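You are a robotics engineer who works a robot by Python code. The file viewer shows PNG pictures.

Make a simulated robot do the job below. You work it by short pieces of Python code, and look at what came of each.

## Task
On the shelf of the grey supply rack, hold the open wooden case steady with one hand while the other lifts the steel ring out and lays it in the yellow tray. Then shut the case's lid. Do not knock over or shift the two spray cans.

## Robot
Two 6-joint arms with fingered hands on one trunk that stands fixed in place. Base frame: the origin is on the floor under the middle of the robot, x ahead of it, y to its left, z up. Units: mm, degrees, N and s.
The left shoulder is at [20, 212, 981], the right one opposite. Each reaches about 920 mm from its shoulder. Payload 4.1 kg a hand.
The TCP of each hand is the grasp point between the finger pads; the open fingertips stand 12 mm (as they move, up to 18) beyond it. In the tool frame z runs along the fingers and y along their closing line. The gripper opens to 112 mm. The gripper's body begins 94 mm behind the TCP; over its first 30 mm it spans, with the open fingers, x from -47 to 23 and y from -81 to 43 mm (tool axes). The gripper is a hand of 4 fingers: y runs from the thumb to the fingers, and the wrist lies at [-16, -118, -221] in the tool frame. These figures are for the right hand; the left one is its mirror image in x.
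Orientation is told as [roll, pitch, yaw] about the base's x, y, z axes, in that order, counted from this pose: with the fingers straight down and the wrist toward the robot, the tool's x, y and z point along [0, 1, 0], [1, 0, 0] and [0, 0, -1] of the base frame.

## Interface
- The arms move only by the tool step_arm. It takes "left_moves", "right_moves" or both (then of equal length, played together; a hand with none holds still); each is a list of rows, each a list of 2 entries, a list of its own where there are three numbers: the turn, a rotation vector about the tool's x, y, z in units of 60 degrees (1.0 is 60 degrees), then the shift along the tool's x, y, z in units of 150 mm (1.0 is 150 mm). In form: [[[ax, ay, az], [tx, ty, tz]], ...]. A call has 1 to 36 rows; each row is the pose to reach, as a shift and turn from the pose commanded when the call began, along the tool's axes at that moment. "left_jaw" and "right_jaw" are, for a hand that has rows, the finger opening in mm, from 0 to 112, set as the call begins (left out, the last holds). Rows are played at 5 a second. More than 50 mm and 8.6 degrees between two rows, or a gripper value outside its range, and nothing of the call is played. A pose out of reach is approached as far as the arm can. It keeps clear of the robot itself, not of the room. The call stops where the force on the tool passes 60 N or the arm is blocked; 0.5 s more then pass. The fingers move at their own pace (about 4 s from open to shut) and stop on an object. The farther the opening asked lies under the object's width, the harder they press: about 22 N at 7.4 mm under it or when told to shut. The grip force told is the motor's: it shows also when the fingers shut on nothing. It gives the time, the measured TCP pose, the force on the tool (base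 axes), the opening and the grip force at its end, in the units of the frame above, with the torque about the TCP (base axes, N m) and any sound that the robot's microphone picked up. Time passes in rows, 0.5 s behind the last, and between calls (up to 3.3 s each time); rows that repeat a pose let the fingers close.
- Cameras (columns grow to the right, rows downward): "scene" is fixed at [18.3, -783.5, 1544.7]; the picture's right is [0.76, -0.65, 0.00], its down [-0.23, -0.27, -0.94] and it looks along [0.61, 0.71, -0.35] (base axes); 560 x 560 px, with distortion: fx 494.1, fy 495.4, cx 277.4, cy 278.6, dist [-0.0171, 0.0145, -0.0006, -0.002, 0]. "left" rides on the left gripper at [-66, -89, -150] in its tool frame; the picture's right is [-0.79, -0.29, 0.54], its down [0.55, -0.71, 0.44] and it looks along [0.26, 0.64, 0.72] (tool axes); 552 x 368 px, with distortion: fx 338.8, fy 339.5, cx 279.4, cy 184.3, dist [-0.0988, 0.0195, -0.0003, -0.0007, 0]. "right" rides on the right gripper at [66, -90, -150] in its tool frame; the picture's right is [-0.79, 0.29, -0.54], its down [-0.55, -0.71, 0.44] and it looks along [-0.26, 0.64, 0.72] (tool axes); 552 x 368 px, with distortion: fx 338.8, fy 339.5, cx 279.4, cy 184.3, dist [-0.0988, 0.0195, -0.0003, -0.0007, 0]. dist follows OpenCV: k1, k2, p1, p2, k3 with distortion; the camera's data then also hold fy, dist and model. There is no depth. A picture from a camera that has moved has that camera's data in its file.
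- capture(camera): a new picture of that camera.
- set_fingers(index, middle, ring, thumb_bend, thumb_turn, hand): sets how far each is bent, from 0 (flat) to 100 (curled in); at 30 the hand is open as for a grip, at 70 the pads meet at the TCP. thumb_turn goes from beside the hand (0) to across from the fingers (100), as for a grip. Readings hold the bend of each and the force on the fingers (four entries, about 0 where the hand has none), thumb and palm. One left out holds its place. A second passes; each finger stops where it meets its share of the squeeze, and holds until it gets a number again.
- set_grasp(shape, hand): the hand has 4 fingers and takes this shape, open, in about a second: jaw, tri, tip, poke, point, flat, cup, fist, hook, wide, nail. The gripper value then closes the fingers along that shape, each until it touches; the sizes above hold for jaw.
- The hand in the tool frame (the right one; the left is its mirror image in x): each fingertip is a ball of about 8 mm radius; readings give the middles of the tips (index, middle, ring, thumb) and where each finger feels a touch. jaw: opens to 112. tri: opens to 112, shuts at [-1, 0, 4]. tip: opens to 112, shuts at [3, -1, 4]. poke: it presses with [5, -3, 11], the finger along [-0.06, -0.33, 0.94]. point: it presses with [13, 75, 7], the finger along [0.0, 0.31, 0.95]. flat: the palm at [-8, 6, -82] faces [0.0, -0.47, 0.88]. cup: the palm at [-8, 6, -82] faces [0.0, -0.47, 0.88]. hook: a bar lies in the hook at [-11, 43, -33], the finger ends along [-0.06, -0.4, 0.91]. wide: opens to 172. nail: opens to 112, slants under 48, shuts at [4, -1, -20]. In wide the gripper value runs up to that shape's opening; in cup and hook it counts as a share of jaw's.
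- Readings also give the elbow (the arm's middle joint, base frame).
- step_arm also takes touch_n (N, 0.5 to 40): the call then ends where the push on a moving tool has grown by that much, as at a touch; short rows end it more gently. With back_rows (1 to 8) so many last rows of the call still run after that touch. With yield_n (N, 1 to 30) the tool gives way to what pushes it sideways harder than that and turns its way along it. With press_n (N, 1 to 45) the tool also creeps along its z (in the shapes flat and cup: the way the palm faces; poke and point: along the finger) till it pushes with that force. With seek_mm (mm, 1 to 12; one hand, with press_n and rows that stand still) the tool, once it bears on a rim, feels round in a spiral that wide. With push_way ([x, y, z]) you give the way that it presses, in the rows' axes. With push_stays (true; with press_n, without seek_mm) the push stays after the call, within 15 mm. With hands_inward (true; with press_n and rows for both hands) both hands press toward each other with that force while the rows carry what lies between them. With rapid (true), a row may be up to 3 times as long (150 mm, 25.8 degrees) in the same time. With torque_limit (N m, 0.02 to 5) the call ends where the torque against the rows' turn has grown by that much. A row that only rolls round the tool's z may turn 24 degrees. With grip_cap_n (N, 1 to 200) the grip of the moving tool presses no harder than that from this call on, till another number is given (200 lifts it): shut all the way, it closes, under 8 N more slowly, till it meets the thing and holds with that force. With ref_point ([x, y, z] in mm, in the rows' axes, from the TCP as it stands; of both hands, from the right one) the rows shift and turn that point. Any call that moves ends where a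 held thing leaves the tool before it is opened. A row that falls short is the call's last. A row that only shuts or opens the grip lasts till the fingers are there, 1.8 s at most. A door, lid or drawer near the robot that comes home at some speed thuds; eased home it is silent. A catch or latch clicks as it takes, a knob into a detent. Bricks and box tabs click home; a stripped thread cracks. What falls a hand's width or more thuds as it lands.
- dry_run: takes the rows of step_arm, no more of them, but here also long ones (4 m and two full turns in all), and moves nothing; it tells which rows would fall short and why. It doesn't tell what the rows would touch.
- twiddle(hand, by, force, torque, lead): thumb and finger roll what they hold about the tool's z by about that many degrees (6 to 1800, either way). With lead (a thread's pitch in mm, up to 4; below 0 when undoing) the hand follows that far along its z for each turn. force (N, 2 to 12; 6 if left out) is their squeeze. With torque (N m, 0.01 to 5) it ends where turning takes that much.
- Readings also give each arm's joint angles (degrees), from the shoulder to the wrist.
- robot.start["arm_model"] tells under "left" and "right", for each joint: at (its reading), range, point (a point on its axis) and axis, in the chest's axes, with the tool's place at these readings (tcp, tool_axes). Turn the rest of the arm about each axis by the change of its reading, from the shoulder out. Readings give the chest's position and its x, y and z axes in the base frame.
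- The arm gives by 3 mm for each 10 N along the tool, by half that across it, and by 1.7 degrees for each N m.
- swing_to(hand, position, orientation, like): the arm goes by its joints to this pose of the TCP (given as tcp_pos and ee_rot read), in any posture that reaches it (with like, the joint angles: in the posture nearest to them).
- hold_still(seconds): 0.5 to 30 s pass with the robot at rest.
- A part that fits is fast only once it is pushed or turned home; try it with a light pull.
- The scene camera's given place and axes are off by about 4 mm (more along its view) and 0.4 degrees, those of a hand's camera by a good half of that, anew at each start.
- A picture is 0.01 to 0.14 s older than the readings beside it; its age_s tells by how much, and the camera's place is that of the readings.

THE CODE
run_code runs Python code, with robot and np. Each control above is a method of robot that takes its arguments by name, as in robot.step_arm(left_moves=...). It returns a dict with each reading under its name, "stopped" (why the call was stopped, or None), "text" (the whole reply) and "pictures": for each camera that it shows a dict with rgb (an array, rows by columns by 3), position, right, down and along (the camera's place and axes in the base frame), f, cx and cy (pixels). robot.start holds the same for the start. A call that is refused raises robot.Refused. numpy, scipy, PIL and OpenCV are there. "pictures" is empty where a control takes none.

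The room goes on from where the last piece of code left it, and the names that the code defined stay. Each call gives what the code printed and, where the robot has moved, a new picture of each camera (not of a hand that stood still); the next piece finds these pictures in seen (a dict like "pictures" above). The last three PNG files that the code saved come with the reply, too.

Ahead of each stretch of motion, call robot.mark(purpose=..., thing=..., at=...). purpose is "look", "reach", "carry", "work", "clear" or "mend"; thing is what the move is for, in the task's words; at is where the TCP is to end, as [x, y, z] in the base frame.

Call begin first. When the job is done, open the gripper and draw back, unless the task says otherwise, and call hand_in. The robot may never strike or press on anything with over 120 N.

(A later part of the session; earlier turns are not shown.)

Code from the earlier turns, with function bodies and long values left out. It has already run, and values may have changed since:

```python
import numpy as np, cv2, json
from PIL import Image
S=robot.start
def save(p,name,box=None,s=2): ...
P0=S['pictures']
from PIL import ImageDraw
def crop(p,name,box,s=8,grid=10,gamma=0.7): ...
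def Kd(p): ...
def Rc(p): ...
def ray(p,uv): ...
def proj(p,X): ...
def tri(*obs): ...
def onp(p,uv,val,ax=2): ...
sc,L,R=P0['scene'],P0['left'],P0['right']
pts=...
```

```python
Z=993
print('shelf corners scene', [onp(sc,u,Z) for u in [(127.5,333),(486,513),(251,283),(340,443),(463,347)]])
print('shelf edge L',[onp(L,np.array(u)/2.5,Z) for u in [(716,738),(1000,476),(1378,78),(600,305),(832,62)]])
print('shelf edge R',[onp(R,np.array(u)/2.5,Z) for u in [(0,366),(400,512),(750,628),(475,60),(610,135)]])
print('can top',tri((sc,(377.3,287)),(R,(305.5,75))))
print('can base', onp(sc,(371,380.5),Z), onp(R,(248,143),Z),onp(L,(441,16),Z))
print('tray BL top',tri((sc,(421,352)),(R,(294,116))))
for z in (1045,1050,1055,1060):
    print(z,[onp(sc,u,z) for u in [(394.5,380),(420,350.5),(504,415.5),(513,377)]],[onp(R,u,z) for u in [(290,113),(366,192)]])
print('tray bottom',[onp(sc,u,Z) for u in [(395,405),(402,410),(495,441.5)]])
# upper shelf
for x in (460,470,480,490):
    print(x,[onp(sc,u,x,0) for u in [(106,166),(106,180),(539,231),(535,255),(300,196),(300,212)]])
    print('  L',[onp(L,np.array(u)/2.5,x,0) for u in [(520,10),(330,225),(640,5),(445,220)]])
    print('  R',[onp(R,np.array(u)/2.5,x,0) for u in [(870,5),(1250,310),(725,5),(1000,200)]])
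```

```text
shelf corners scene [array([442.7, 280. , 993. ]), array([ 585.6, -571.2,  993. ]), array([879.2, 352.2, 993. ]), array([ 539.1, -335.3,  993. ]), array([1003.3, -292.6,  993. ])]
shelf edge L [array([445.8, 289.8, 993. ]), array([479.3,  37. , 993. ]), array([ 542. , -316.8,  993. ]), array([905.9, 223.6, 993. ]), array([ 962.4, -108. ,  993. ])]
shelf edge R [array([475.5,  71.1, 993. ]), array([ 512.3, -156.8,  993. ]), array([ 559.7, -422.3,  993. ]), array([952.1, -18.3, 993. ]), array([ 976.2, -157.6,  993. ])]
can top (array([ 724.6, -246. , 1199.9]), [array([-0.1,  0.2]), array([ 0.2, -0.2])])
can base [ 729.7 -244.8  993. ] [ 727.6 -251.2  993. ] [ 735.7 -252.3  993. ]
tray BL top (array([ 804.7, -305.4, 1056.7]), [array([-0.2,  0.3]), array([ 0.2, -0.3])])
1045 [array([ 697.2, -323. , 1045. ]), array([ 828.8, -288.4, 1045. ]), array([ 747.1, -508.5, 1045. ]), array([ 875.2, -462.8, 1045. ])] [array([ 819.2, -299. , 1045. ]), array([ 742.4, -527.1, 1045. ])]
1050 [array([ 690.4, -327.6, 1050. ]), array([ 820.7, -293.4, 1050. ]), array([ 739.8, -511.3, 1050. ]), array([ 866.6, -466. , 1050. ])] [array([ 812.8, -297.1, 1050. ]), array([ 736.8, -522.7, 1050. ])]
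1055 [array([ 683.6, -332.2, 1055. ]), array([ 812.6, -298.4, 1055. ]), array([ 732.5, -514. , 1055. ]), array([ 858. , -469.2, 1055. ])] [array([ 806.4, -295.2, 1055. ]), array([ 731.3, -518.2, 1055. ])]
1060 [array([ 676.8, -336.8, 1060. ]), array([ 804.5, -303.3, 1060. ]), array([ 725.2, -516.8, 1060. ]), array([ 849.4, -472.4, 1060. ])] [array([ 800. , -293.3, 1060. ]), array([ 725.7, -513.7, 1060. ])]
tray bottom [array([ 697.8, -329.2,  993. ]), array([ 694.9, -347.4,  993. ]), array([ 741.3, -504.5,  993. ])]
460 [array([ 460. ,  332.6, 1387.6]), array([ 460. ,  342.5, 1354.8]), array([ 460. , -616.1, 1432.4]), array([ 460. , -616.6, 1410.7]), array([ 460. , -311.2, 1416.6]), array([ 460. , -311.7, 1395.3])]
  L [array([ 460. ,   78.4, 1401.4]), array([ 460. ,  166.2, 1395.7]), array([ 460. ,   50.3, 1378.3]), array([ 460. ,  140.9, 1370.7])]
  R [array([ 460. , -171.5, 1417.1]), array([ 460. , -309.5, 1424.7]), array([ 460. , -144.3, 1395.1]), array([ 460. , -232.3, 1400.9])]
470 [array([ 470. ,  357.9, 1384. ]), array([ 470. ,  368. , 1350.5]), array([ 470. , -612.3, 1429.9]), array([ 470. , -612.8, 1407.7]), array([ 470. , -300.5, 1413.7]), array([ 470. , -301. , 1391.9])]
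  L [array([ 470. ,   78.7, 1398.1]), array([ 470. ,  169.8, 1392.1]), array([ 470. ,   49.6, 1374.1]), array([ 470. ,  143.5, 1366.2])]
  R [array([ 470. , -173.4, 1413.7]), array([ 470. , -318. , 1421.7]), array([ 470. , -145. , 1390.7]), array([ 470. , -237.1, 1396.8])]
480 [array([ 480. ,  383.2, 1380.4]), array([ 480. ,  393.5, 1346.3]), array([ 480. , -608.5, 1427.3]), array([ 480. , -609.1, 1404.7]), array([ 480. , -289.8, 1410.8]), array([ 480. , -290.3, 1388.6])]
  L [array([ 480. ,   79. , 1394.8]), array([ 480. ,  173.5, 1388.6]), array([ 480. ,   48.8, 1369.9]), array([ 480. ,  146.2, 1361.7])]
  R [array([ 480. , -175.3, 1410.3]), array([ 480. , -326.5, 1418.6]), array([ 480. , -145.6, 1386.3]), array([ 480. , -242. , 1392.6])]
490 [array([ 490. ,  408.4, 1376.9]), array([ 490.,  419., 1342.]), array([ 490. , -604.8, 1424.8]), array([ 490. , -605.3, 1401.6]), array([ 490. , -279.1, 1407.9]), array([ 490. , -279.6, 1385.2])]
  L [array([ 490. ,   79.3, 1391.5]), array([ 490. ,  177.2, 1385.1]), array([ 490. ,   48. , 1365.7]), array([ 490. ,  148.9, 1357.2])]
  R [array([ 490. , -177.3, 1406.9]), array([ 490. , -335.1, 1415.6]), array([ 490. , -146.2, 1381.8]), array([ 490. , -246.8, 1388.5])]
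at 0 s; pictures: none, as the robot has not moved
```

```python
th=np.radians(9.6); U=np.array([np.cos(th),np.sin(th),0]); V=np.array([-np.sin(th),np.cos(th),0]); W=np.array([0,0,1.])
RK=np.array([U,V,W]).T
def rk(X): return np.array(X)@RK
def bs(X): return np.array(X)@RK.T
def onu(p,uv,val,ax=0):
    o,v=ray(p,uv);o=rk(o);v=rk(v); return o+v*(val-o[ax])/v[ax]
x=481
print([onu(sc,u,x,0) for u in [(106,166),(106,180),(539,231),(535,255),(300,196),(300,212)]])
print('  L',[onu(L,np.array(u)/2.5,x,0) for u in [(520,10),(330,225),(640,5),(445,220)]])
print('  R',[onu(R,np.array(u)/2.5,x,0) for u in [(870,5),(1250,310),(725,5),(1000,200)]])
for k,o in pts.items(): print(k,rk(tri(*o)[0]))
print('lid top L',onu(sc,(265.6,222.3),25,1),'lid top R',onu(sc,(331,235.7),-172.5,1),onu(sc,(332.5,236),-172.5,1),'tab',onu(sc,(297.5,224.3),-74,1),onu(sc,(297.5,229),-74,1))
print('can',rk([726,-247,1200]))
print('tray',[onu(sc,u,1057,2) for u in [(394.5,380),(420,350.5),(504,415.5),(513,377)]])
print('shelf corners scene', [onu(sc,u,Z,2) for u in [(127.5,333),(486,513),(251,283)]])
print('left post',[onu(sc,u,481,0) for u in [(120,333),(127,333),(135,327)]])
print('ring', [onu(R,u,1019,2) for u in [(54.3,80),(118.5,89),(82,60.3),(93,107.5),(71,79),(104,86)]])
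print('ring', [onu(sc,u,1019,2) for u in [(229.5,337.3),(270.3,336.3),(250,327.2),(250,347),(239.5,337),(260.5,336)]])
print('ring', [onu(L,u,1019,2) for u in [(327.7,134),(375.7,120),(358,105),(345,149.5)]])
print('green', [onu(L,u,993,2) for u in [(270,126)]], ray(L,(228,85)), [onu(L,(228,85),z,2) for z in (1100,1130,1160)])
```

```text
[array([ 481. ,  204.9, 1394.6]), array([ 481. ,  211.7, 1363.9]), array([ 481. , -658.5, 1400.9]), array([ 481. , -659.1, 1373. ]), array([ 481. , -323. , 1396.8]), array([ 481. , -323.5, 1372.3])]
  L [array([ 481. ,   -1.4, 1396.6]), array([ 481. ,   87.1, 1395.8]), array([ 481. ,  -31.8, 1370.1]), array([ 481. ,   62.5, 1368.9])]
  R [array([ 481. , -266.7, 1397.2]), array([ 481. , -476.3, 1396.4]), array([ 481. , -231.1, 1371.7]), array([ 481. , -352.8, 1370.6])]
FRtop [ 517.6 -172.4 1023.8]
FRbot [ 517.5 -172.   993.3]
FLtop [ 516.2   22.2 1025.9]
FLbot [518.5  25.2 993.1]
BLtop [ 737.1   25.6 1025.7]
BRtop [ 735.9 -172.9 1025.5]
ring [ 625.4  -72.4 1019. ]
lidBL [ 742.4   25.2 1027.2]
lidBR [ 741.5 -172.6 1028.2]
lid top L [ 796.8   25.  1238.1] lid top R [ 797.  -172.5 1239.2] [ 803.2 -172.5 1237.1] tab [ 799.6  -74.  1248.9] [ 799.8  -74.  1237.3]
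can [ 674.6 -364.6 1200. ]
tray [array([ 615.6, -443. , 1057. ]), array([ 747.9, -431.1, 1057. ]), array([ 633.4, -629.6, 1057. ]), array([ 764.2, -606.4, 1057. ])]
shelf corners scene [array([483.2, 202.3, 993. ]), array([ 482.2, -660.8,  993. ]), array([925.6, 200.6, 993. ])]
left post [array([481. , 232.7, 983.9]), array([481. , 200.9, 994.3]), array([ 481. ,  163.1, 1022.5])]
ring [array([ 604.3,  -26.7, 1019. ]), array([ 641. , -113.7, 1019. ]), array([ 665.6,  -43.6, 1019. ]), array([ 584.6,  -93.6, 1019. ]), array([ 619.5,  -45.5, 1019. ]), array([ 634. ,  -92.1, 1019. ])]
ring [array([ 592.8,  -41.4, 1019. ]), array([ 656.6, -109.9, 1019. ]), array([ 661.,  -42., 1019.]), array([ 589.2, -108.8, 1019. ]), array([ 608.6,  -57.9, 1019. ]), array([ 643.2,  -91.6, 1019. ])]
ring [array([ 655.8,  -38.3, 1019. ]), array([ 595.6, -110.3, 1019. ]), array([ 651.9, -116.4, 1019. ]), array([ 598.7,  -35.6, 1019. ])]
green [array([831.2,  24.9, 993. ])] (array([ 198.9,   70.6, 1488.1]), array([ 0.9,  0.1, -0.5])) [array([ 909.5,   24.7, 1100. ]), array([ 855.3,   25.6, 1130. ]), array([ 801.1,   26.5, 1160. ])]
at 0 s; pictures: none, as the robot has not moved
```

```python
from scipy.spatial.transform import Rotation as Rot, Slerp
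from scipy.optimize import least_squares
AM=S['arm_model']; CH=np.array(S['chest position'])
R0=np.array([[0,1,0],[1,0,0],[0,0,-1.]]).T
def rpy2R(r): return Rot.from_euler('xyz',r,degrees=True).as_matrix()@R0
def R2rpy(R): return Rot.from_matrix(R@R0.T).as_euler('xyz',degrees=True)
def fk(h,q):
    m=AM[h]; Rr=np.eye(3); t=np.zeros(3); P=[];AX=[]
    for i in range(7):
        p=np.array(m['point'][i]); a=np.array(m['axis'][i])
        P.append(Rr@p+t+np.array([0,0,981.])); AX.append(Rr@a)
        if np.linalg.norm(a)>0:
            Ri=Rot.from_rotvec(a/np.linalg.norm(a)*np.radians(q[i]-m['at'][i])).as_matrix()
            t=t+Rr@(p-Ri@p); Rr=Rr@Ri
    T=np.array(m['tool_axes']).T;u,s,v=np.linalg.svd(T);T=u@v
    return Rr@np.array(m['tcp'])+t+np.array([0,0,981.]), Rr@T, np.array(P), np.array(AX)
IDX=[0,1,3,4,5,6]
def ik(h,p,Rm,q0):
    rg=np.array(AM[h]['range'])[IDX]
    def f(x):
        q=np.zeros(7);q[IDX]=x;a,b,_,_=fk(h,q)
        return np.r_[a-p,300*Rot.from_matrix(b@Rm.T).as_rotvec()]
    r=least_squares(f,np.clip(np.array(q0)[IDX],rg[:,0]+.01,rg[:,1]-.01),bounds=(rg[:,0],rg[:,1]),xtol=1e-6,ftol=1e-6)
    q=np.zeros(7);q[IDX]=r.x;return q,np.linalg.norm(r.fun)
p,Rm,P,AX=fk('right',S['right_joint angles'])
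print(p,R2rpy(Rm),P)
print('joints in tool',(P-p)@Rm, AX@Rm)
print(proj(sc,P))
im=crop(sc,'a.png',(0,20,250,380),s=4)
d=ImageDraw.Draw(im)
def mk(X,c):
    for u in proj(sc,X):
        x,y=(u[0]+.5)*4,(u[1]-20+.5)*4; d.ellipse([x-4,y-4,x+4,y+4],fill=c)
mk(P[3:],(255,0,0)); pr=np.array(S['right_tcp_pos']);Rr=rpy2R(S['right_ee_rot'])
mk(pr+np.array(S['right_fingertips'])@Rr.T,(0,255,0)); mk([R['position']],(255,255,0))
pl=np.array(S['left_tcp_pos']);Rl=rpy2R(S['left_ee_rot'])
mk(pl+np.array(S['left_fingertips'])@Rl.T,(0,255,0))
im.save('a.png')
def tl(uv,x):
    o,v=ray(sc,uv);o=(o-pr)@Rr;v=v@Rr;return o+v*(x-o[0])/v[0]
for n,uv,x in [('wrist top',(70,34),-16),('wrist back',(16,80),-16),('wrist front',(112,85),-16),('flange top',(148,130),-16),('flange bot',(105,163),-16),('knuckle ring',(208,192),-34),('pip ring',(232.5,220),-44),('pip index',(208.5,221),2),('thumb ip',(141,249),-10),('thumb mcp',(142,219),0),('thumb base',(148,186),0),('disc',(92,64),-60)]:
    print(n,tl(uv,x))
```

```text
[ 334.3 -204.9 1337.6] [-0.   0.  -4.8] [[  20.  -156.6  829.6]
 [  20.  -211.9  981. ]
 [  20.4 -249.7 1086.1]
 [  42.  -310.  1341.2]
 [  83.4 -277.1 1422.4]
 [ 215.2 -211.5 1559.1]
 [ 257.2 -215.  1503.2]]
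joints in tool [[  21.7 -317.   508.2]
 [ -33.4 -312.4  356.8]
 [ -71.  -308.9  251.7]
 [-129.3 -282.4   -3.4]
 [ -93.  -244.   -84.7]
 [ -16.5 -118.2 -221.4]
 [ -16.5  -76.1 -165.5]] [[ 0.3 -0.   0.9]
 [ 0.5 -0.9 -0.2]
 [ 0.   0.   0. ]
 [ 0.5 -0.9 -0.2]
 [ 0.6  0.5 -0.6]
 [ 0.8 -0.5  0.4]
 [ 0.   0.6  0.8]]
[[ -8.8 631.3]
 [-23.2 582.1]
 [-35.8 537.5]
 [-59.6 345.8]
 [-33.4 237.6]
 [ 68.   77.2]
 [113.7 130.6]]
wrist top [ -16.  -110.2 -264.2]
wrist back [ -16.  -168.7 -219.2]
wrist front [ -16.   -72.2 -215.2]
flange top [ -16.   -35.1 -165.5]
flange bot [ -16.   -90.3 -131.2]
knuckle ring [-34.   31.2 -87. ]
pip ring [-44.   60.5 -47.9]
pip index [  2.   48.5 -38.9]
thumb ip [-10.  -56.1 -20. ]
thumb mcp [  0.  -47.3 -55.9]
thumb base [  0.  -35.3 -96.7]
disc [ -60.  -104.5 -234. ]
at 0 s; pictures: a.png
```

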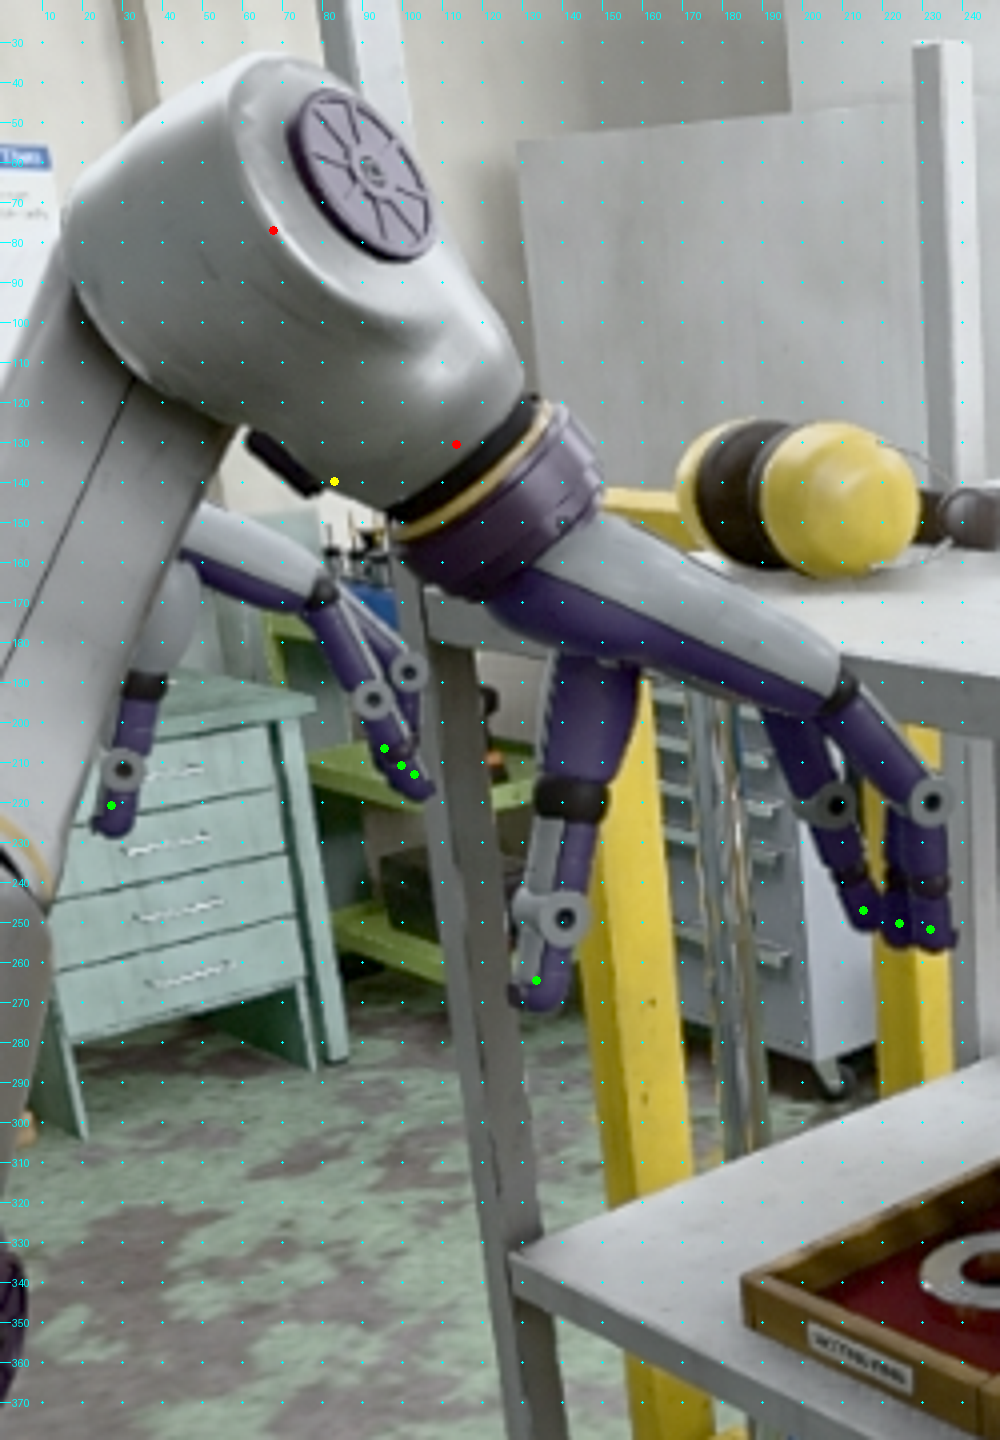

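```python
def avg(cam,n=6):
    ps=[robot.capture(camera=cam)['pictures'][cam] for i in range(n)]
    p=dict(ps[-1]); p['rgb']=np.mean([q['rgb'] for q in ps],0).astype(np.uint8); return p
r=robot.capture(camera='scene'); print(r.keys(), r.get('time'))
sc0=avg('scene',4); 
print(robot.capture(camera='scene').get('text'))
crop(sc0,'a.png',(440,130,560,560),s=3.5,gamma=0.6)
crop(R,'b.png',(180,0,552,368),s=3.5,gamma=0.6,grid=20)
print([onu(sc,u,-675,1) for u in [(559,386),(536,428),(528,445)]])
print([onu(sc,u,931,0) for u in [(559,386),(536,428),(528,445)]])
print('post',[onu(sc,u,481,0) for u in [(513,377),(541,400),(545,377),(548,377)]])
```

```text
dict_keys(['stopped', 'text', 'taken', 'pictures']) None
taken
[array([ 820.2, -675. , 1038.1]), array([ 656.3, -675. , 1041.3]), array([ 614.2, -675. , 1034.3])]
[array([ 931. , -663.1,  978. ]), array([ 931. , -639.1,  861.4]), array([ 931. , -631.2,  811.9])]
post [array([ 481. , -661. , 1214.5]), array([ 481. , -696.5, 1196.4]), array([ 481. , -695.3, 1228.1]), array([ 481. , -698.4, 1229.3])]
at 0 s; pictures: a.png, b.png
```

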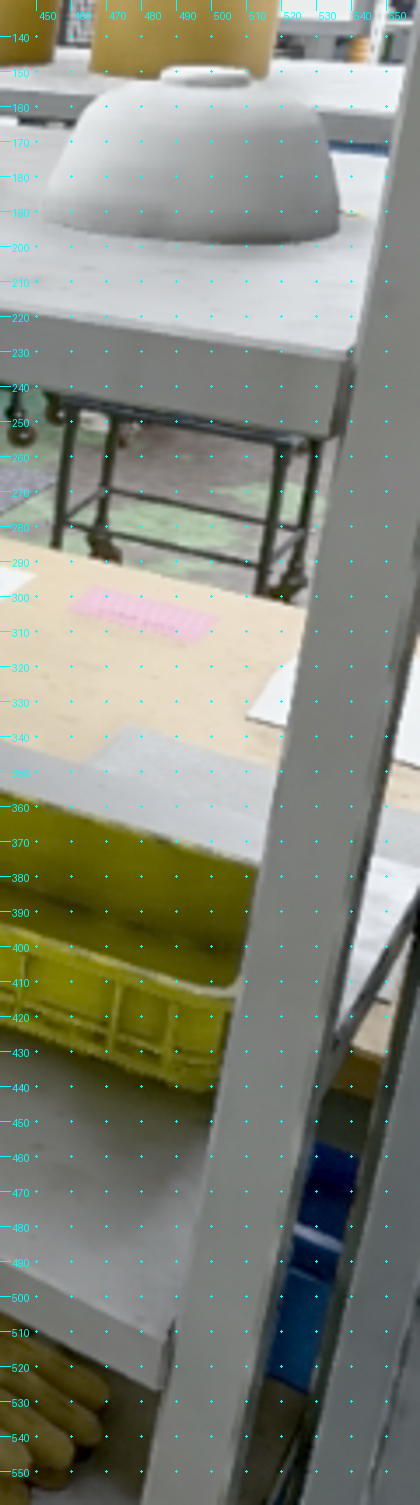

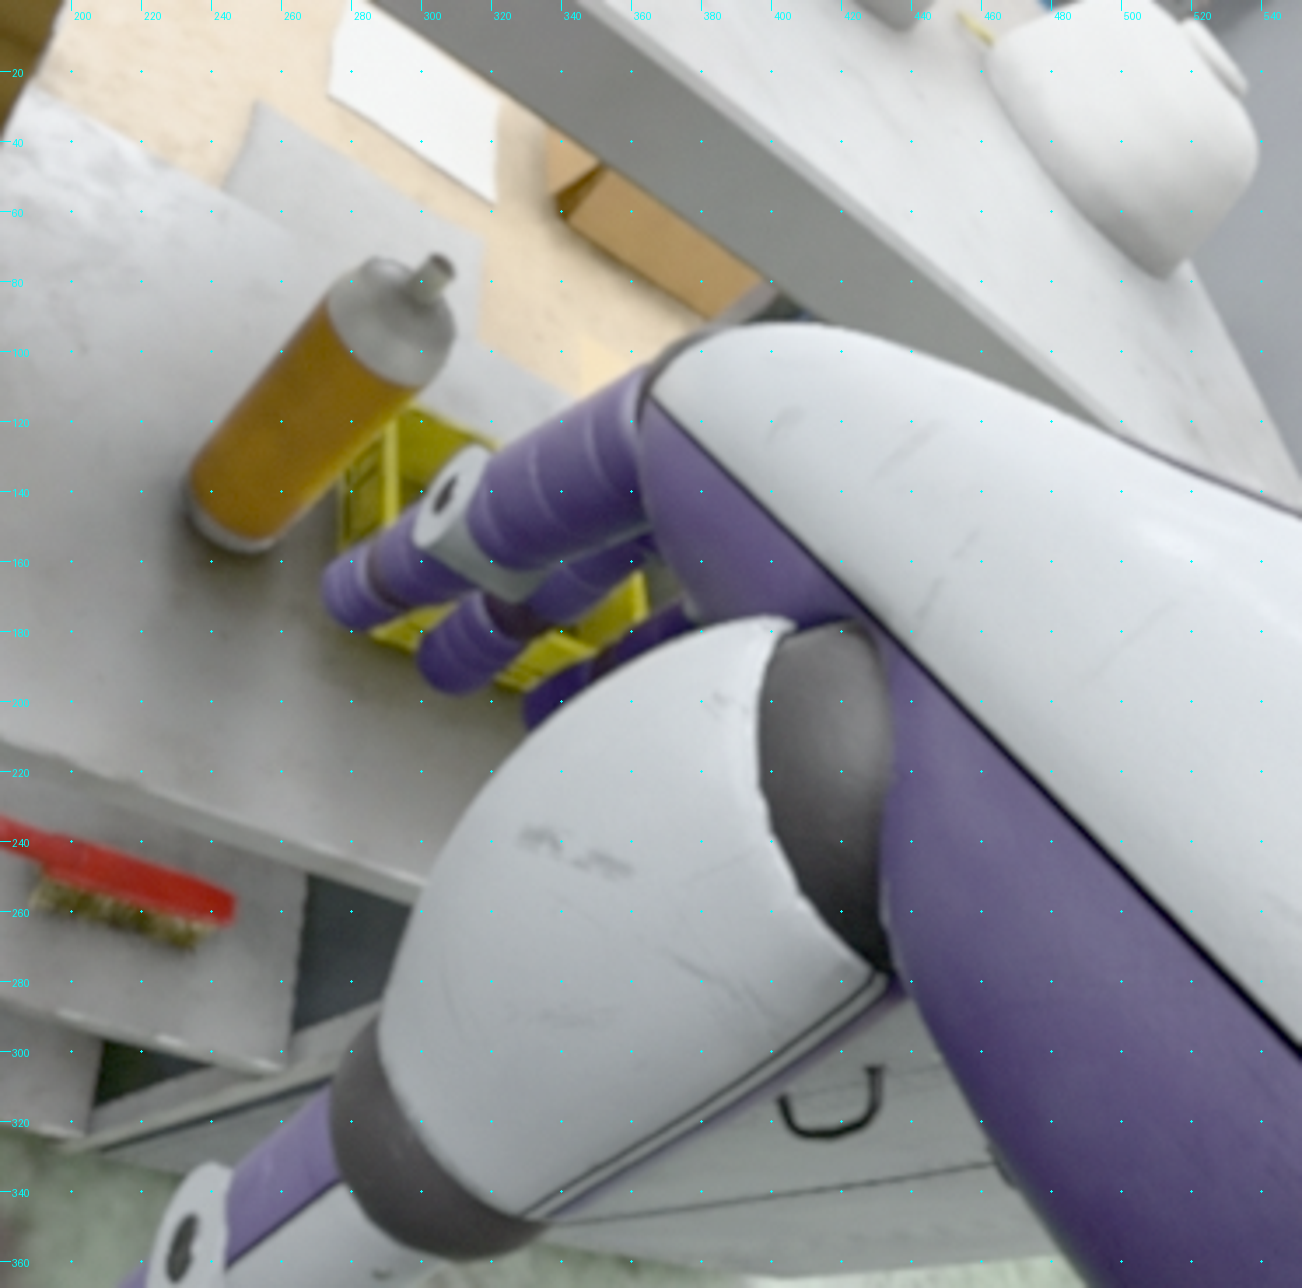

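```python
def rect(p,z,ur,vr,s=3,gamma=0.6,grid=20,name=None):
    us=np.arange(ur[1],ur[0],-1/s); vs=np.arange(vr[1],vr[0],-1/s)
    VV,UU=np.meshgrid(vs,us); X=bs(np.stack([UU,VV,np.full_like(UU,z)],-1).reshape(-1,3))
    uv=proj(p,X).reshape(UU.shape+(2,)).astype(np.float32)
    a=(255*(p['rgb']/255.)**gamma).astype(np.uint8)
    im=Image.fromarray(cv2.remap(a,uv[...,0],uv[...,1],cv2.INTER_CUBIC)); d=ImageDraw.Draw(im)
    for u in range(int(np.ceil(ur[0]/grid))*grid,ur[1],grid):
        d.text((2,(ur[1]-u)*s-5),str(u),fill=(0,255,255))
        for v in range(int(np.ceil(vr[0]/grid))*grid,vr[1],grid):
            x,y=(vr[1]-v)*s,(ur[1]-u)*s; d.ellipse([x-1,y-1,x+1,y+1],fill=(0,255,255)); d.text((x-10,2),str(v),fill=(0,255,255))
    if name: im.save(name)
    return im
def hcat(ims,name):
    o=Image.new('RGB',(sum(i.width for i in ims),max(i.height for i in ims)));x=0
    for i in ims:o.paste(i,(x,0));x+=i.width
    o.save(name)
print([onu(sc,u,481,0) for u in [(558,392),(526,555)]])
hcat([rect(sc0,1057,(580,800),(-660,-400)),rect(R,1057,(580,800),(-660,-400))],'a.png')
hcat([rect(p,1019,(500,760),(-190,45),s=2.4) for p in (sc0,L,R)],'b.png')
# felt height: inner floor corners
print('felt BL',rk(tri((sc,(251.3,319.5)),(L,(297,139.5)),(R,(59.5,30.5)))[0]))
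print('felt BR',rk(tri((L,(354,80)),(R,(154.5,74.5)))[0]))
print('felt line back', onu(R,(110,53.5),727,0), onu(L,(325,110),727,0), onu(sc,(280,330),727,0))
```

```text
[array([ 481. , -712. , 1214.3]), array([ 481. , -719.9,  958.8])]
felt BL [ 720.5   10.9 1004.1]
felt BR [ 707.7 -155.4 1019.4]
felt line back [ 727.   -70.5 1000.7] [ 727.   -77.1 1000.5] [727.  -80.5 998.6]
at 0 s; pictures: a.png, b.png
```

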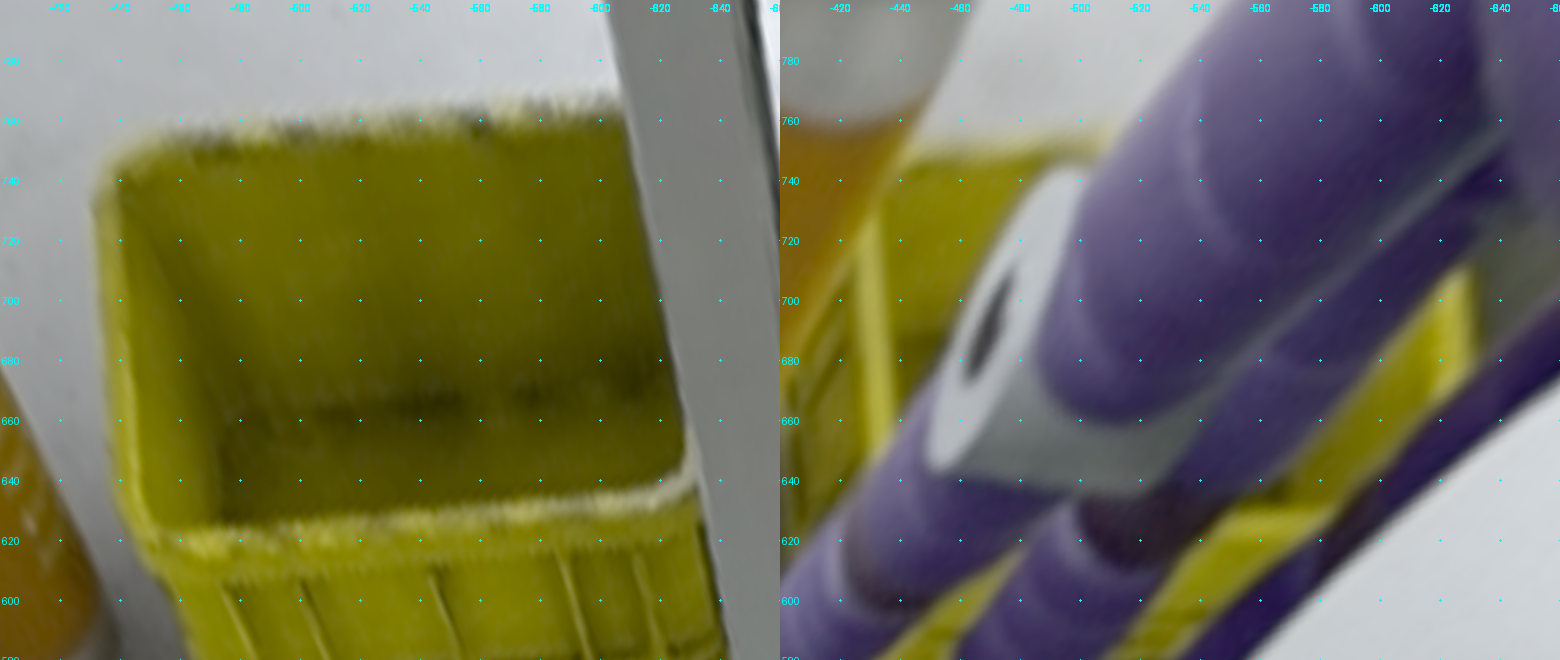

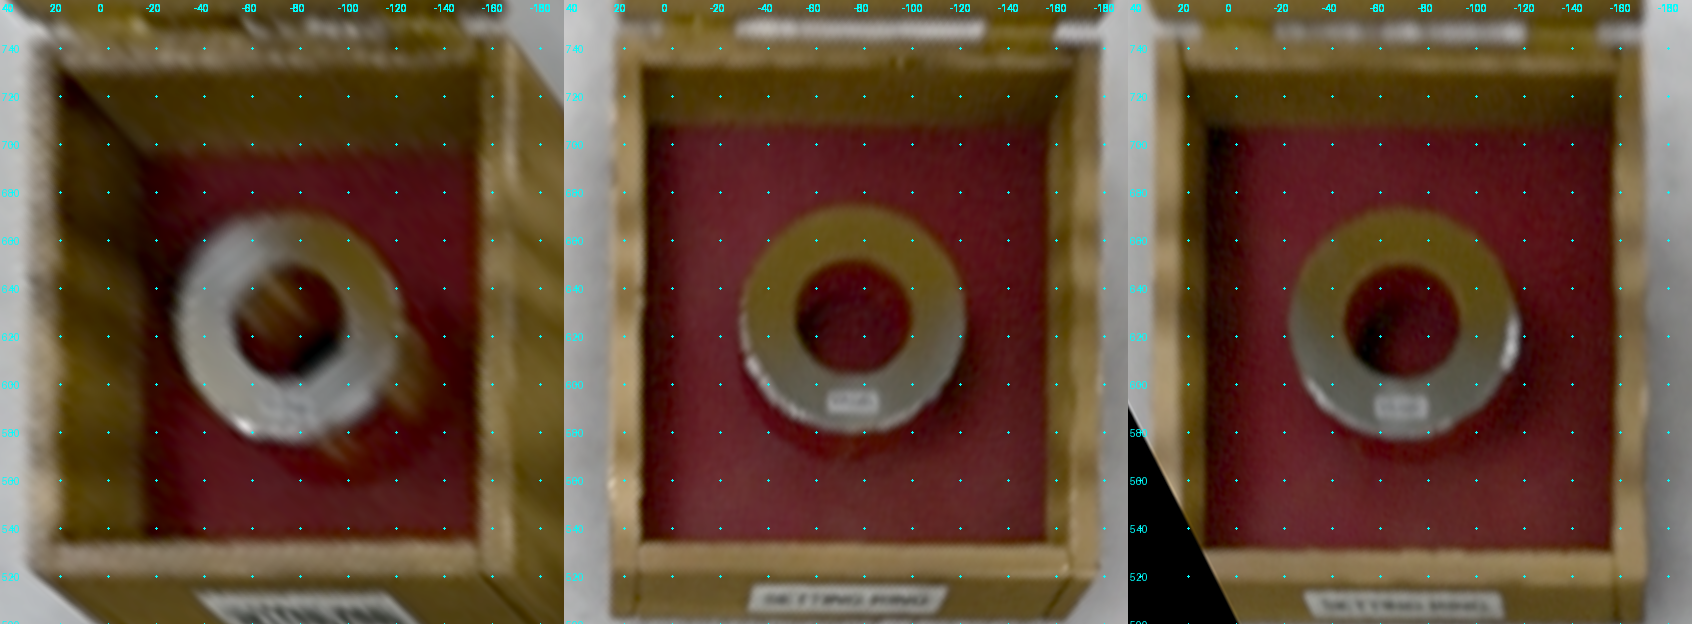

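```python
def ori(yaw,pitch=0,roll=0):
    # yaw in the rack frame; pitch>0 tips the fingers toward tool +y; roll about tool y
    return Rot.from_euler('z',yaw+9.6,degrees=True).as_matrix()@Rot.from_euler('y',-pitch,degrees=True).as_matrix()@Rot.from_euler('x',roll,degrees=True).as_matrix()@R0
def seg(a,b,ra,rb,n,name): return [(np.array(a,float)+(np.array(b,float)-a)*t,ra+(rb-ra)*t,name) for t in np.linspace(0,1,n)]
def hand_sph(h,w,ring=False):
    y=w/2+8; s=[]
    s+=seg([-16,-118,-221],[-16,-62,-147],54,38,4,'wrist')
    s+=[(np.array([69,-98,-159.]),30,'cam')]
    for x in (12,-11,-34):
        s+=seg([x*.6-6,-45,-128],[x,31,-87],22,14,4,'palm')
        pip=[x,y*0.6+28,-42]
        s+=seg([x,31,-87],pip,12,12,3,'fing')+seg(pip,[x,y,4],11,8,4,'tip')
    s+=seg([0,-35,-97],[0,-20-y*.43,-54],20,14,3,'thumb')+seg([0,-20-y*.43,-54],[0,-y,3],13,8,5,'ttip')
    if ring: s+=[(np.array([38*np.cos(a),38*np.sin(a),3]),10,'ring') for a in np.linspace(0,6.28,12)]
    C=np.array([a for a,_,_ in s]);
    if h=='left': C[:,0]*=-1
    return C,np.array([a for _,a,_ in s]),[a for _,_,a in s]
def body(h,q,w,ring=False):
    p,Rm,P,_=fk(h,q); C,r,n=hand_sph(h,w,ring); C=p+C@Rm.T
    s=seg(P[3],P[5],55,45,7,'fore')+seg(P[2],P[3],60,55,5,'upper')
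    return rk(np.vstack([C,[a for a,_,_ in s]])),np.r_[r,[a for _,a,_ in s]],n+[a for _,_,a in s]
def dbox(C,lo,hi):
    c=(np.array(lo)+hi)/2;e=(np.array(hi)-lo)/2;d=np.abs(C-c)-e
    return np.linalg.norm(np.maximum(d,0),axis=1)+np.minimum(d.max(1),0)
def dcyl(C,c,r,z0,z1):
    d=np.stack([np.linalg.norm(C[:,:2]-c,axis=1)-r,np.abs(C[:,2]-(z0+z1)/2)-(z1-z0)/2],1)
    return np.linalg.norm(np.maximum(d,0),axis=1)+np.minimum(d.max(1),0)
HINGE=np.array([740.,1027.]); LIDA=[105]
TRAY=[690,-532,4.5]
def obst(C):
    o={'shelf':dbox(C,[481,-661,966],[931,202,993]),'upper':dbox(C,[481,-661,1370],[931,202,1397]),
       'postL':dbox(C,[478,200,0],[518,238,1700]),'postR':dbox(C,[478,-697,0],[518,-659,1700]),'cab':dbox(C,[450,-1500,0],[1000,-708,1900]),
       'can':dcyl(C,[676,-367],33,993,1200),'can2':dcyl(C,[850,-5],33,993,1200)}
    o['case']=np.minimum(np.maximum(dbox(C,[517,-173,993],[737,25,1025.5]),-dbox(C,[528,-162,1001],[726,14,1500])),1e9)
    a=np.radians(LIDA[0]); d=np.array([-np.cos(a),np.sin(a)]); n=np.array([np.sin(a),np.cos(a)]); X=C[:,[0,2]]-HINGE
    Y=np.stack([X@d,C[:,1],X@n],1)
    o['lid']=np.minimum(dbox(Y,[0,-173,0],[221,25,8]),dbox(Y,[220,-94,0],[233,-54,8]))
    Y=(C-[TRAY[0],TRAY[1],0])@Rot.from_euler('z',TRAY[2],degrees=True).as_matrix()
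    o['tray']=np.min([dbox(Y,[-68,-101,993],[-61,101,1057]),dbox(Y,[61,-101,993],[68,101,1057]),dbox(Y,[-68,-101,993],[68,-94,1057]),dbox(Y,[-68,94,993],[68,101,1057])],0)
    return o
def clear(h,q,w,ring=False,lim=40):
    C,r,n=body(h,q,w,ring); out={}
    for k,d in obst(C).items():
        d=d-r;i=d.argmin()
        if d[i]<lim: out[k]=(round(float(d[i])),n[i])
    return out
def mutual(ql,wl,qr,wr,ring=False):
    A,ra,na=body('left',ql,wl);B,rb,nb=body('right',qr,wr,ring)
    D=np.linalg.norm(A[:,None]-B[None],axis=2)-ra[:,None]-rb[None];i,j=np.unravel_index(D.argmin(),D.shape)
    return round(float(D[i,j])),na[i],nb[j]
qR0=np.array(S['right_joint angles']);qL0=np.array(S['left_joint angles'])
QR={}
for yaw in (0,30,45,55,65):
    q,e=ik('right',bs([626,-73,1013]),ori(yaw),qR0);QR[yaw]=q
    print('pick',yaw,q,round(e,1),rk(fk('right',q)[2][3]),clear('right',q,112))
for yaw in (-45,0,45,55,65,75):
  for z in (1010,1082):
    q,e=ik('right',bs([690,-530,z]),ori(yaw),qR0)
    print('place',yaw,z,q,round(e,1),rk(fk('right',q)[2][3]),clear('right',q,100,True))
for pos,o in [([560,19.5,1016],(-90,0,0)),([560,19.5,1016],(-90,0,20)),([560,19.5,1016],(-90,0,-20)),([522,-15,1016],(0,0,0)),([522,-15,1016],(0,25,0))]:
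    q,e=ik('left',bs(pos),ori(*o),qL0)
    print('hold',pos,o,q,round(e,1),rk(fk('left',q)[2][[3,5]]),clear('left',q,30),[mutual(q,30,QR[y],112) for y in QR])
```

```text
pick 0 [-34.1  44.3   0.   76.4 -45.4  42.5  47.8] 0.0 [ 229.4 -184.6 1262.2] {'shelf': (8, 'tip'), 'case': (0, 'tip')}
pick 30 [-29.9  46.2   0.   63.5 -12.9  44.3  -7.6] 0.0 [ 245.  -197.5 1248.8] {'shelf': (8, 'tip'), 'case': (0, 'tip'), 'lid': (32, 'tip')}
pick 45 [-27.4  50.3   0.   50.9   0.4  55.5 -31.1] 0.0 [ 265.7 -197.1 1226.9] {'shelf': (8, 'tip'), 'case': (0, 'tip'), 'lid': (35, 'tip')}
pick 55 [-25.9  54.9   0.   39.3   6.3  66.2 -43. ] 0.0 [ 284.6 -191.8 1203. ] {'shelf': (8, 'tip'), 'case': (0, 'tip')}
pick 65 [-24.7  64.6   0.   16.5  10.4  83.8 -51.4] 0.0 [ 315.3 -172.4 1150.5] {'shelf': (8, 'tip'), 'case': (0, 'tip')}
place -45 1010 [ -0.2  60.5   0.   21.9 -42.4  63.1  37. ] 28.4 [ 313.  -319.4 1123.6] {'shelf': (-6, 'ring'), 'can': (-15, 'cam'), 'tray': (-4, 'ring')}
place -45 1082 [ -2.6  55.7   0.   21.9 -43.1  65.7  36. ] 50.3 [ 299.4 -314.  1155. ] {'can': (1, 'cam'), 'tray': (-9, 'ring')}
place 0 1010 [  5.6  58.6   0.   14.9  -8.4  63.4 -21.2] 45.7 [ 300.1 -353.8 1122.9] {'shelf': (-11, 'ring'), 'tray': (-9, 'ring')}
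place 0 1082 [  3.2  53.6   0.   15.3 -10.3  65.6 -19.3] 66.9 [ 286.9 -346.9 1154.8] {'tray': (-9, 'ring')}
place 45 1010 [  9.9  58.5   0.   10.2  12.8  79.6 -66.8] 106.5 [ 292.8 -376.3 1114.5] {'shelf': (-23, 'ring'), 'can': (25, 'fing'), 'tray': (-13, 'fing')}
place 45 1082 [  7.7  53.7   0.   10.3  11.7  81.2 -64.1] 126.6 [ 280.9 -370.  1145.6] {'shelf': (28, 'ring'), 'can': (22, 'fing'), 'tray': (-10, 'tip')}
place 55 1010 [ 10.2  58.6   0.    9.7  14.6  83.7 -75.4] 122.5 [ 292.6 -377.6 1113.4] {'shelf': (-23, 'ring'), 'can': (20, 'fing'), 'tray': (-15, 'fing')}
place 55 1082 [  8.1  53.8   0.    9.9  13.9  85.3 -72.6] 142.4 [ 280.7 -371.6 1144.3] {'shelf': (23, 'ring'), 'can': (21, 'fing'), 'tray': (-12, 'ring')}
place 65 1010 [ 10.1  58.7   0.    9.5  15.6  87.9 -83.7] 138.4 [ 292.9 -377.4 1113. ] {'shelf': (-23, 'ring'), 'can': (21, 'fing'), 'tray': (-13, 'fing')}
place 65 1082 [  8.1  54.    0.    9.6  15.2  89.4 -80.9] 158.4 [ 281.1 -371.8 1143.4] {'shelf': (16, 'ring'), 'can': (22, 'fing'), 'tray': (-13, 'ring')}
place 75 1010 [  9.8  58.8   0.    9.6  15.5  91.9 -92.1] 154.0 [ 293.7 -375.6 1113.1] {'shelf': (-23, 'ring'), 'can': (17, 'fing'), 'tray': (-7, 'palm')}
place 75 1082 [  7.9  54.1   0.    9.6  15.4  93.5 -89.3] 174.0 [ 281.9 -370.4 1143.2] {'shelf': (10, 'ring'), 'can': (19, 'fing'), 'tray': (-10, 'ring')}
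hold [560, 19.5, 1016] (-90, 0, 0) [-14.   35.8   0.   65.   15.5  70.1 -71.6] 0.0 [[ 298.1  205.1 1265.2]
 [ 576.6  137.7 1237.2]] {'shelf': (11, 'tip'), 'postL': (-9, 'fore'), 'case': (3, 'tip')} [(16, 'palm', 'cam'), (31, 'palm', 'palm'), (27, 'palm', 'palm'), (22, 'palm', 'palm'), (17, 'palm', 'palm')]
hold [560, 19.5, 1016] (-90, 0, 20) [-17.6  24.1   0.   89.1  11.6  41.6 -80.6] 0.0 [[ 238.9  234.2 1305.4]
 [ 499.9  137.7 1229.6]] {'shelf': (7, 'tip'), 'postL': (4, 'fore'), 'case': (-1, 'tip')} [(12, 'palm', 'cam'), (47, 'fing', 'thumb'), (47, 'fing', 'palm'), (42, 'fing', 'palm'), (33, 'tip', 'tip')]
hold [560, 19.5, 1016] (-90, 0, -20) [-10.4  53.4   0.   30.8  22.  101.4 -58.1] 0.0 [[ 367.8  164.7 1181.9]
 [ 651.2  137.7 1218.2]] {'shelf': (0, 'tip'), 'postL': (-5, 'fore'), 'case': (-8, 'tip')} [(27, 'fing', 'thumb'), (18, 'palm', 'palm'), (10, 'palm', 'palm'), (2, 'palm', 'fing'), (-5, 'palm', 'fing')]
hold [522, -15, 1016] (0, 0, 0) [-33.8  22.5   0.  113.7 -65.7  44.3  86.5] 0.0 [[ 202.7  202.  1324.6]
 [ 403.8    1.5 1237.3]] {'shelf': (11, 'tip'), 'case': (-13, 'tip')} [(0, 'palm', 'cam'), (9, 'palm', 'cam'), (25, 'cam', 'cam'), (31, 'cam', 'fore'), (13, 'cam', 'fore')]
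hold [522, -15, 1016] (0, 25, 0) [ -30.8   20.1    0.   135.1 -118.2   52.8  134.8] 0.0 [[ 198.5  219.6 1326.1]
 [ 321.4    1.5 1166.6]] {'shelf': (3, 'ttip'), 'case': (-11, 'tip')} [(22, 'palm', 'cam'), (29, 'palm', 'cam'), (48, 'palm', 'cam'), (59, 'cam', 'fore'), (18, 'cam', 'fore')]
at 0 s; pictures: none, as the robot has not moved
```

```python
def rot2(P,piv,a):
    P=np.array(P,float);c,s=np.cos(a),np.sin(a);y,z=P[1]-piv[0],P[2]-piv[1]
    return np.array([P[0],piv[0]+c*y+s*z,piv[1]-s*y+c*z])
RINGC=[np.array([0,0,3.])]; NF={'right':2,'left':3}; CAMR=[24]
def hand_sph(h,w,ring=False):
    y=w/2+8; s=[]
    a=np.arcsin((y-36)/83.5)-np.arcsin(28/83.5)
    s+=seg([-16,-118,-221],[-16,-62,-147],54,38,4,'wrist')
    s+=[(np.array([69,-98,-159.]),CAMR[0],'cam')]
    for i,(x,pip,tz) in enumerate([(12,(55,-39),4),(-11,(69,-42),4),(-34,(62,-47),0)]):
        s+=seg([x*.6-6,-45,-128],[x,31,-87],22,14,4,'palm')
        if i>=NF[h]: s+=seg([x,31,-87],[x,20,-35],12,12,3,'curl');continue
        pp=rot2([x,*pip],(36,-75),a);tp=rot2([x,64,tz],(36,-75),a)
        s+=seg([x,31,-87],pp,12,13,3,'fing')+seg(pp,tp,10,8,6,'tip')
    T=[rot2(p,(-36,-75),-a) for p in ([0,-47,-56],[0,-60,-20],[0,-64,2.5])]
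    s+=seg([0,-35,-97],T[0],20,14,4,'thumb')+seg(T[0],T[1],13,13,5,'thumb')+seg(T[1],T[2],10,8,4,'ttip')
    if ring: s+=[(RINGC[0]+np.array([39.5*np.cos(a),39.5*np.sin(a),0]),8,'ring') for a in np.linspace(0,6.283,24,endpoint=False)]
    C=np.array([a for a,_,_ in s]);
    if h=='left': C[:,0]*=-1
    return C,np.array([a for _,a,_ in s]),[a for _,_,a in s]
SH={'right':np.array([20,-211.9,981]),'left':np.array([20,211.9,981])}
for e in (2,5,10,15,20,25,30,40):
    q=qR0.copy();q[3]=e;print(e,np.linalg.norm(fk('right',q)[2][5]-SH['right']).round(1),end='; ')
print()
print('roll sign check, wrist offset',rk(ori(-90,0,15)@[-16,-118,-221]))
import itertools
def search(kind,gp,gr,w,off):
    C0,r,n=hand_sph('right',w); res=[]
    Rg=ori(0,gp,gr); nrm=Rg.T@W; cen=Rg.T@(U*off-W*3)
    ang=np.linspace(0,6.283,24,endpoint=False)
    RC=cen+(np.outer(np.cos(ang),U)+np.outer(np.sin(ang),V))@Rg*39.5
    C0=np.vstack([C0,RC]);r=np.r_[r,[8]*24]
    for yaw,p,ro in itertools.product(range(-80,-29,5),range(0,15,2),range(6,31,3)):
        Rm=ori(yaw,p,ro); tilt=np.degrees(np.arccos(min(1,(Rm@nrm)[2]))); Cr=rk((C0-cen)@Rm.T)
        if tilt>13: continue
        best=None
        for u,v in itertools.product((685,688,691,694,697,700),range(-570,-505,8)):
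            c=np.array([u,v,1007+47*np.sin(np.radians(tilt))]);C=Cr+c
            reach=np.linalg.norm(bs(C[0])-SH['right'])
            if reach>660: continue
            dc=(dcyl(C,[676,-367],33,993,1190)-r).min()
            if dc<18: continue
            dt=(obst(C)['tray']-r).min()
            if dt<7: continue
            sc_=min(dt,12)+min(dc,35)*.2+min(660-reach,20)*.1
            if best is None or sc_>best[0]: best=(round(sc_,1),round(tilt,1),yaw,p,ro,u,v,round(reach),round(dc),round(dt,1))
        if best: res.append(best)
    res.sort(key=lambda b:b[1]-b[0]*.7)
    print(kind);[print([float(x) for x in b]) for b in res[:8]]
search('OD',2.5,13,104,0)
search('wall',7,13,36,34)
```

```text
2 658.0; 5 660.7; 10 664.1; 15 666.3; 20 667.2; 25 666.9; 30 665.4; 40 658.6; 
roll sign check, wrist offset [-72.7 118.  209.3]
OD
[12.1, 6.1, -55.0, 6.0, 18.0, 694.0, -538.0, 658.0, 19.0, 8.2]
[13.2, 8.0, -55.0, 2.0, 21.0, 691.0, -522.0, 658.0, 19.0, 9.2]
[12.8, 8.0, -60.0, 2.0, 21.0, 688.0, -530.0, 658.0, 20.0, 8.5]
[13.5, 8.7, -55.0, 6.0, 21.0, 694.0, -538.0, 653.0, 27.0, 7.5]
[12.5, 8.1, -55.0, 4.0, 21.0, 691.0, -530.0, 654.0, 24.0, 7.1]
[16.1, 11.3, -60.0, 0.0, 24.0, 691.0, -522.0, 657.0, 23.0, 11.2]
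[15.6, 11.1, -60.0, 4.0, 24.0, 694.0, -530.0, 650.0, 22.0, 10.1]
[15.4, 11.0, -60.0, 2.0, 24.0, 694.0, -530.0, 656.0, 25.0, 10.0]
wall
at 0 s; pictures: none, as the robot has not moved
```

```python
from scipy.interpolate import CubicSpline, PchipInterpolator
CMD={h:(np.array(S[h+'_tcp_pos'],float),rpy2R(S[h+'_ee_rot'])) for h in ('left','right')}
LAST=[S]
def w2p(w): return bs(w[:3]),ori(*w[3:])
def p2w(p,Rm):
    e=R2rpy(Rm); return np.r_[rk(p),e[2]-9.6,-e[1],e[0]]
def cur(h): return p2w(*CMD[h])
def meas(h,r=None):
    r=r or LAST[0]; return np.array(r[h+'_tcp_pos'],float),rpy2R(r[h+'_ee_rot'])
def tips(h,r=None):
    r=r or LAST[0]; p,Rm=meas(h,r); return rk(p+np.array(r[h+'_fingertips'])@Rm.T)
def ease(n,a=0.25,b=0.35):
    t=(np.arange(n*20)+.5)/(n*20); v=np.ones_like(t)
    if a: v=np.minimum(v,np.sin(np.pi/2*np.minimum(t/a,1)))
    if b: v=np.minimum(v,np.sin(np.pi/2*np.minimum((1-t)/b,1)))
    c=np.cumsum(v); return (c/c[-1])[19::20]
def path(wps,n,a=0.25,b=0.35,kind='pchip'):
    wps=np.array(wps,float); wt=np.array([1,1,1,3,3,3])
    s=np.r_[0,np.cumsum(np.linalg.norm(np.diff(wps,axis=0)*wt,axis=1))]
    f=PchipInterpolator(s,wps) if kind=='pchip' else CubicSpline(s,wps,bc_type='natural')
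    return f(ease(n,a,b)*s[-1])
def rows(h,ws):
    p0,Rr=CMD[h]; out=[]
    for w in ws:
        p,Rm=w2p(w); out.append([(np.degrees(Rot.from_matrix(Rr.T@Rm).as_rotvec())/60).tolist(),(Rr.T@(p-p0)/150).tolist()])
    return out
def check(h,ws,w,ring=False,q=None,every=2,lim=30):
    q=np.array(LAST[0][h+'_joint angles']) if q is None else q; Q=[]
    for i,x in enumerate(ws):
        q,e=ik(h,*w2p(x),q);Q.append(q)
        if i%every==0 or i==len(ws)-1: print(i,np.round(x),q[IDX].round(),round(e,1),clear(h,q,w,ring,lim))
    return Q
def report(r,hs=('left','right')):
    LAST[0]=r; print('t',r['time'],'stopped',r['stopped'])
    for h in hs:
        print(h,p2w(*meas(h,r)),'F',rk(r[h+'_force']),'T',r[h+'_wrist_torque'],'w',r[h+'_gripper_width'],'g',r[h+'_gripper_force'],'ff',r[h+'_finger forces'],'bend',r[h+'_bend']); print('  tips',tips(h,r).round(1).tolist(),'q',r[h+'_joint angles'])
    for k in r:
        if k not in S: print(k,r[k])
def go(left=None,right=None,**kw):
    if left is not None: kw['left_moves']=rows('left',left)
    if right is not None: kw['right_moves']=rows('right',right)
    r=robot.step_arm(**kw)
    for h,ws in (('left',left),('right',right)):
        if ws is not None: CMD[h]=w2p(ws[-1]) if not r['stopped'] else meas(h,r)
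    report(r); return r
print(cur('left'),cur('right'))
PR=path([cur('right'),[440,-185,1150,0,1,7],[560,-105,1075,10,2,13],[618,-76,1058,15,2.5,15]],18)
PL=path([cur('left'),[430,15,1160,-6,7,0],[518,-30,1060,0,12,0]],18)
Qr=check('right',PR,112);Ql=check('left',PL,50)
print([mutual(a,50,b,112) for a,b in zip(Ql,Qr)])
print(robot.dry_run(left_moves=rows('left',PL),right_moves=rows('right',PR))['text'])
```

```text
[ 311.9   78.1 1338.   -14.5   -0.     0. ] [ 295.9 -257.6 1336.6  -14.5   -0.     0. ]
0 [ 299. -256. 1331.  -14.    0.    0.] [-54.  -0.  72. -43.  98.  42.] 0.0 {}
2 [ 321. -248. 1293.  -12.    0.    1.] [-50.  -2.  82. -40.  88.  43.] 0.0 {}
4 [ 358. -230. 1239.   -8.    0.    3.] [-44.  -2.  93. -37.  73.  43.] 0.0 {}
6 [ 399. -208. 1190.   -4.    1.    5.] [-39.   1.  99. -35.  59.  41.] 0.0 {}
8 [ 442. -184. 1148.    0.    1.    7.] [-35.   7. 101. -33.  48.  38.] 0.0 {}
10 [ 489. -152. 1112.    4.    1.   10.] [-32.  15.  98. -29.  40.  33.] 0.0 {}
12 [ 540. -117. 1084.    8.    2.   12.] [-31.  25.  89. -21.  37.  25.] 0.0 {}
14 [ 586.  -91. 1066.   12.    2.   14.] [-29.  34.  77. -13.  39.  14.] 0.0 {'case': (28, 'ttip')}
16 [ 614.  -78. 1059.   15.    2.   15.] [-29.  40.  66.  -8.  43.   8.] 0.0 {'case': (20, 'ttip')}
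17 [ 618.  -76. 1058.   15.    2.   15.] [-28.  41.  65.  -7.  44.   7.] 0.0 {'case': (20, 'ttip')}
0 [ 314.   77. 1334.  -14.    0.    0.] [-67.   1.  74. -41. 100.  46.] 0.0 {}
2 [ 330.   68. 1307.  -13.    1.    0.] [-64.  -1.  82. -41.  93.  50.] 0.0 {}
4 [ 355.   55. 1266.  -11.    3.    0.] [-60.  -2.  93. -43.  83.  55.] 0.0 {}
6 [ 383.   40. 1224.   -9.    4.    0.] [-56.  -1. 102. -46.  73.  61.] 0.0 {}
8 [ 411.   25. 1184.   -7.    6.    0.] [-52.   2. 110. -52.  64.  68.] 0.0 {}
10 [ 441.    9. 1146.   -5.    8.    0.] [-48.   5. 115. -59.  57.  77.] 0.0 {}
12 [ 472.   -7. 1109.   -3.    9.    0.] [-43.  10. 118. -68.  51.  87.] 0.0 {}
14 [ 500.  -21. 1079.   -1.   11.    0.] [-40.  15. 119. -76.  48.  96.] 0.0 {}
16 [ 516.  -29. 1062.   -0.   12.    0.] [-38.  18. 119. -81.  47. 101.] 0.0 {'case': (27, 'tip')}
17 [ 518.  -30. 1060.   -0.   12.    0.] [-38.  19. 119. -82.  47. 102.] 0.0 {'case': (25, 'tip')}
[(153, 'cam', 'cam'), (149, 'cam', 'cam'), (141, 'cam', 'cam'), (131, 'cam', 'cam'), (120, 'cam', 'cam'), (108, 'cam', 'cam'), (96, 'cam', 'cam'), (83, 'cam', 'cam'), (71, 'cam', 'cam'), (60, 'cam', 'cam'), (49, 'cam', 'cam'), (43, 'cam', 'cam'), (44, 'cam', 'cam'), (40, 'palm', 'cam'), (35, 'palm', 'cam'), (35, 'palm', 'cam'), (36, 'tip', 'thumb'), (34, 'tip', 'thumb')]
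every row is in reach
left fingertips at the last pose, as now bent (base frame): [[579.0, 55.0, 1068.0], [576.0, 78.0, 1069.0], [571.0, 101.0, 1073.0], [454.0, 46.0, 1044.0]]
right fingertips at the last pose, as now bent (base frame): [[674.0, 66.0, 1061.0], [684.0, 46.0, 1055.0], [694.0, 25.0, 1053.0], [563.0, 2.0, 1054.0]]
at 0 s; pictures: scene
```

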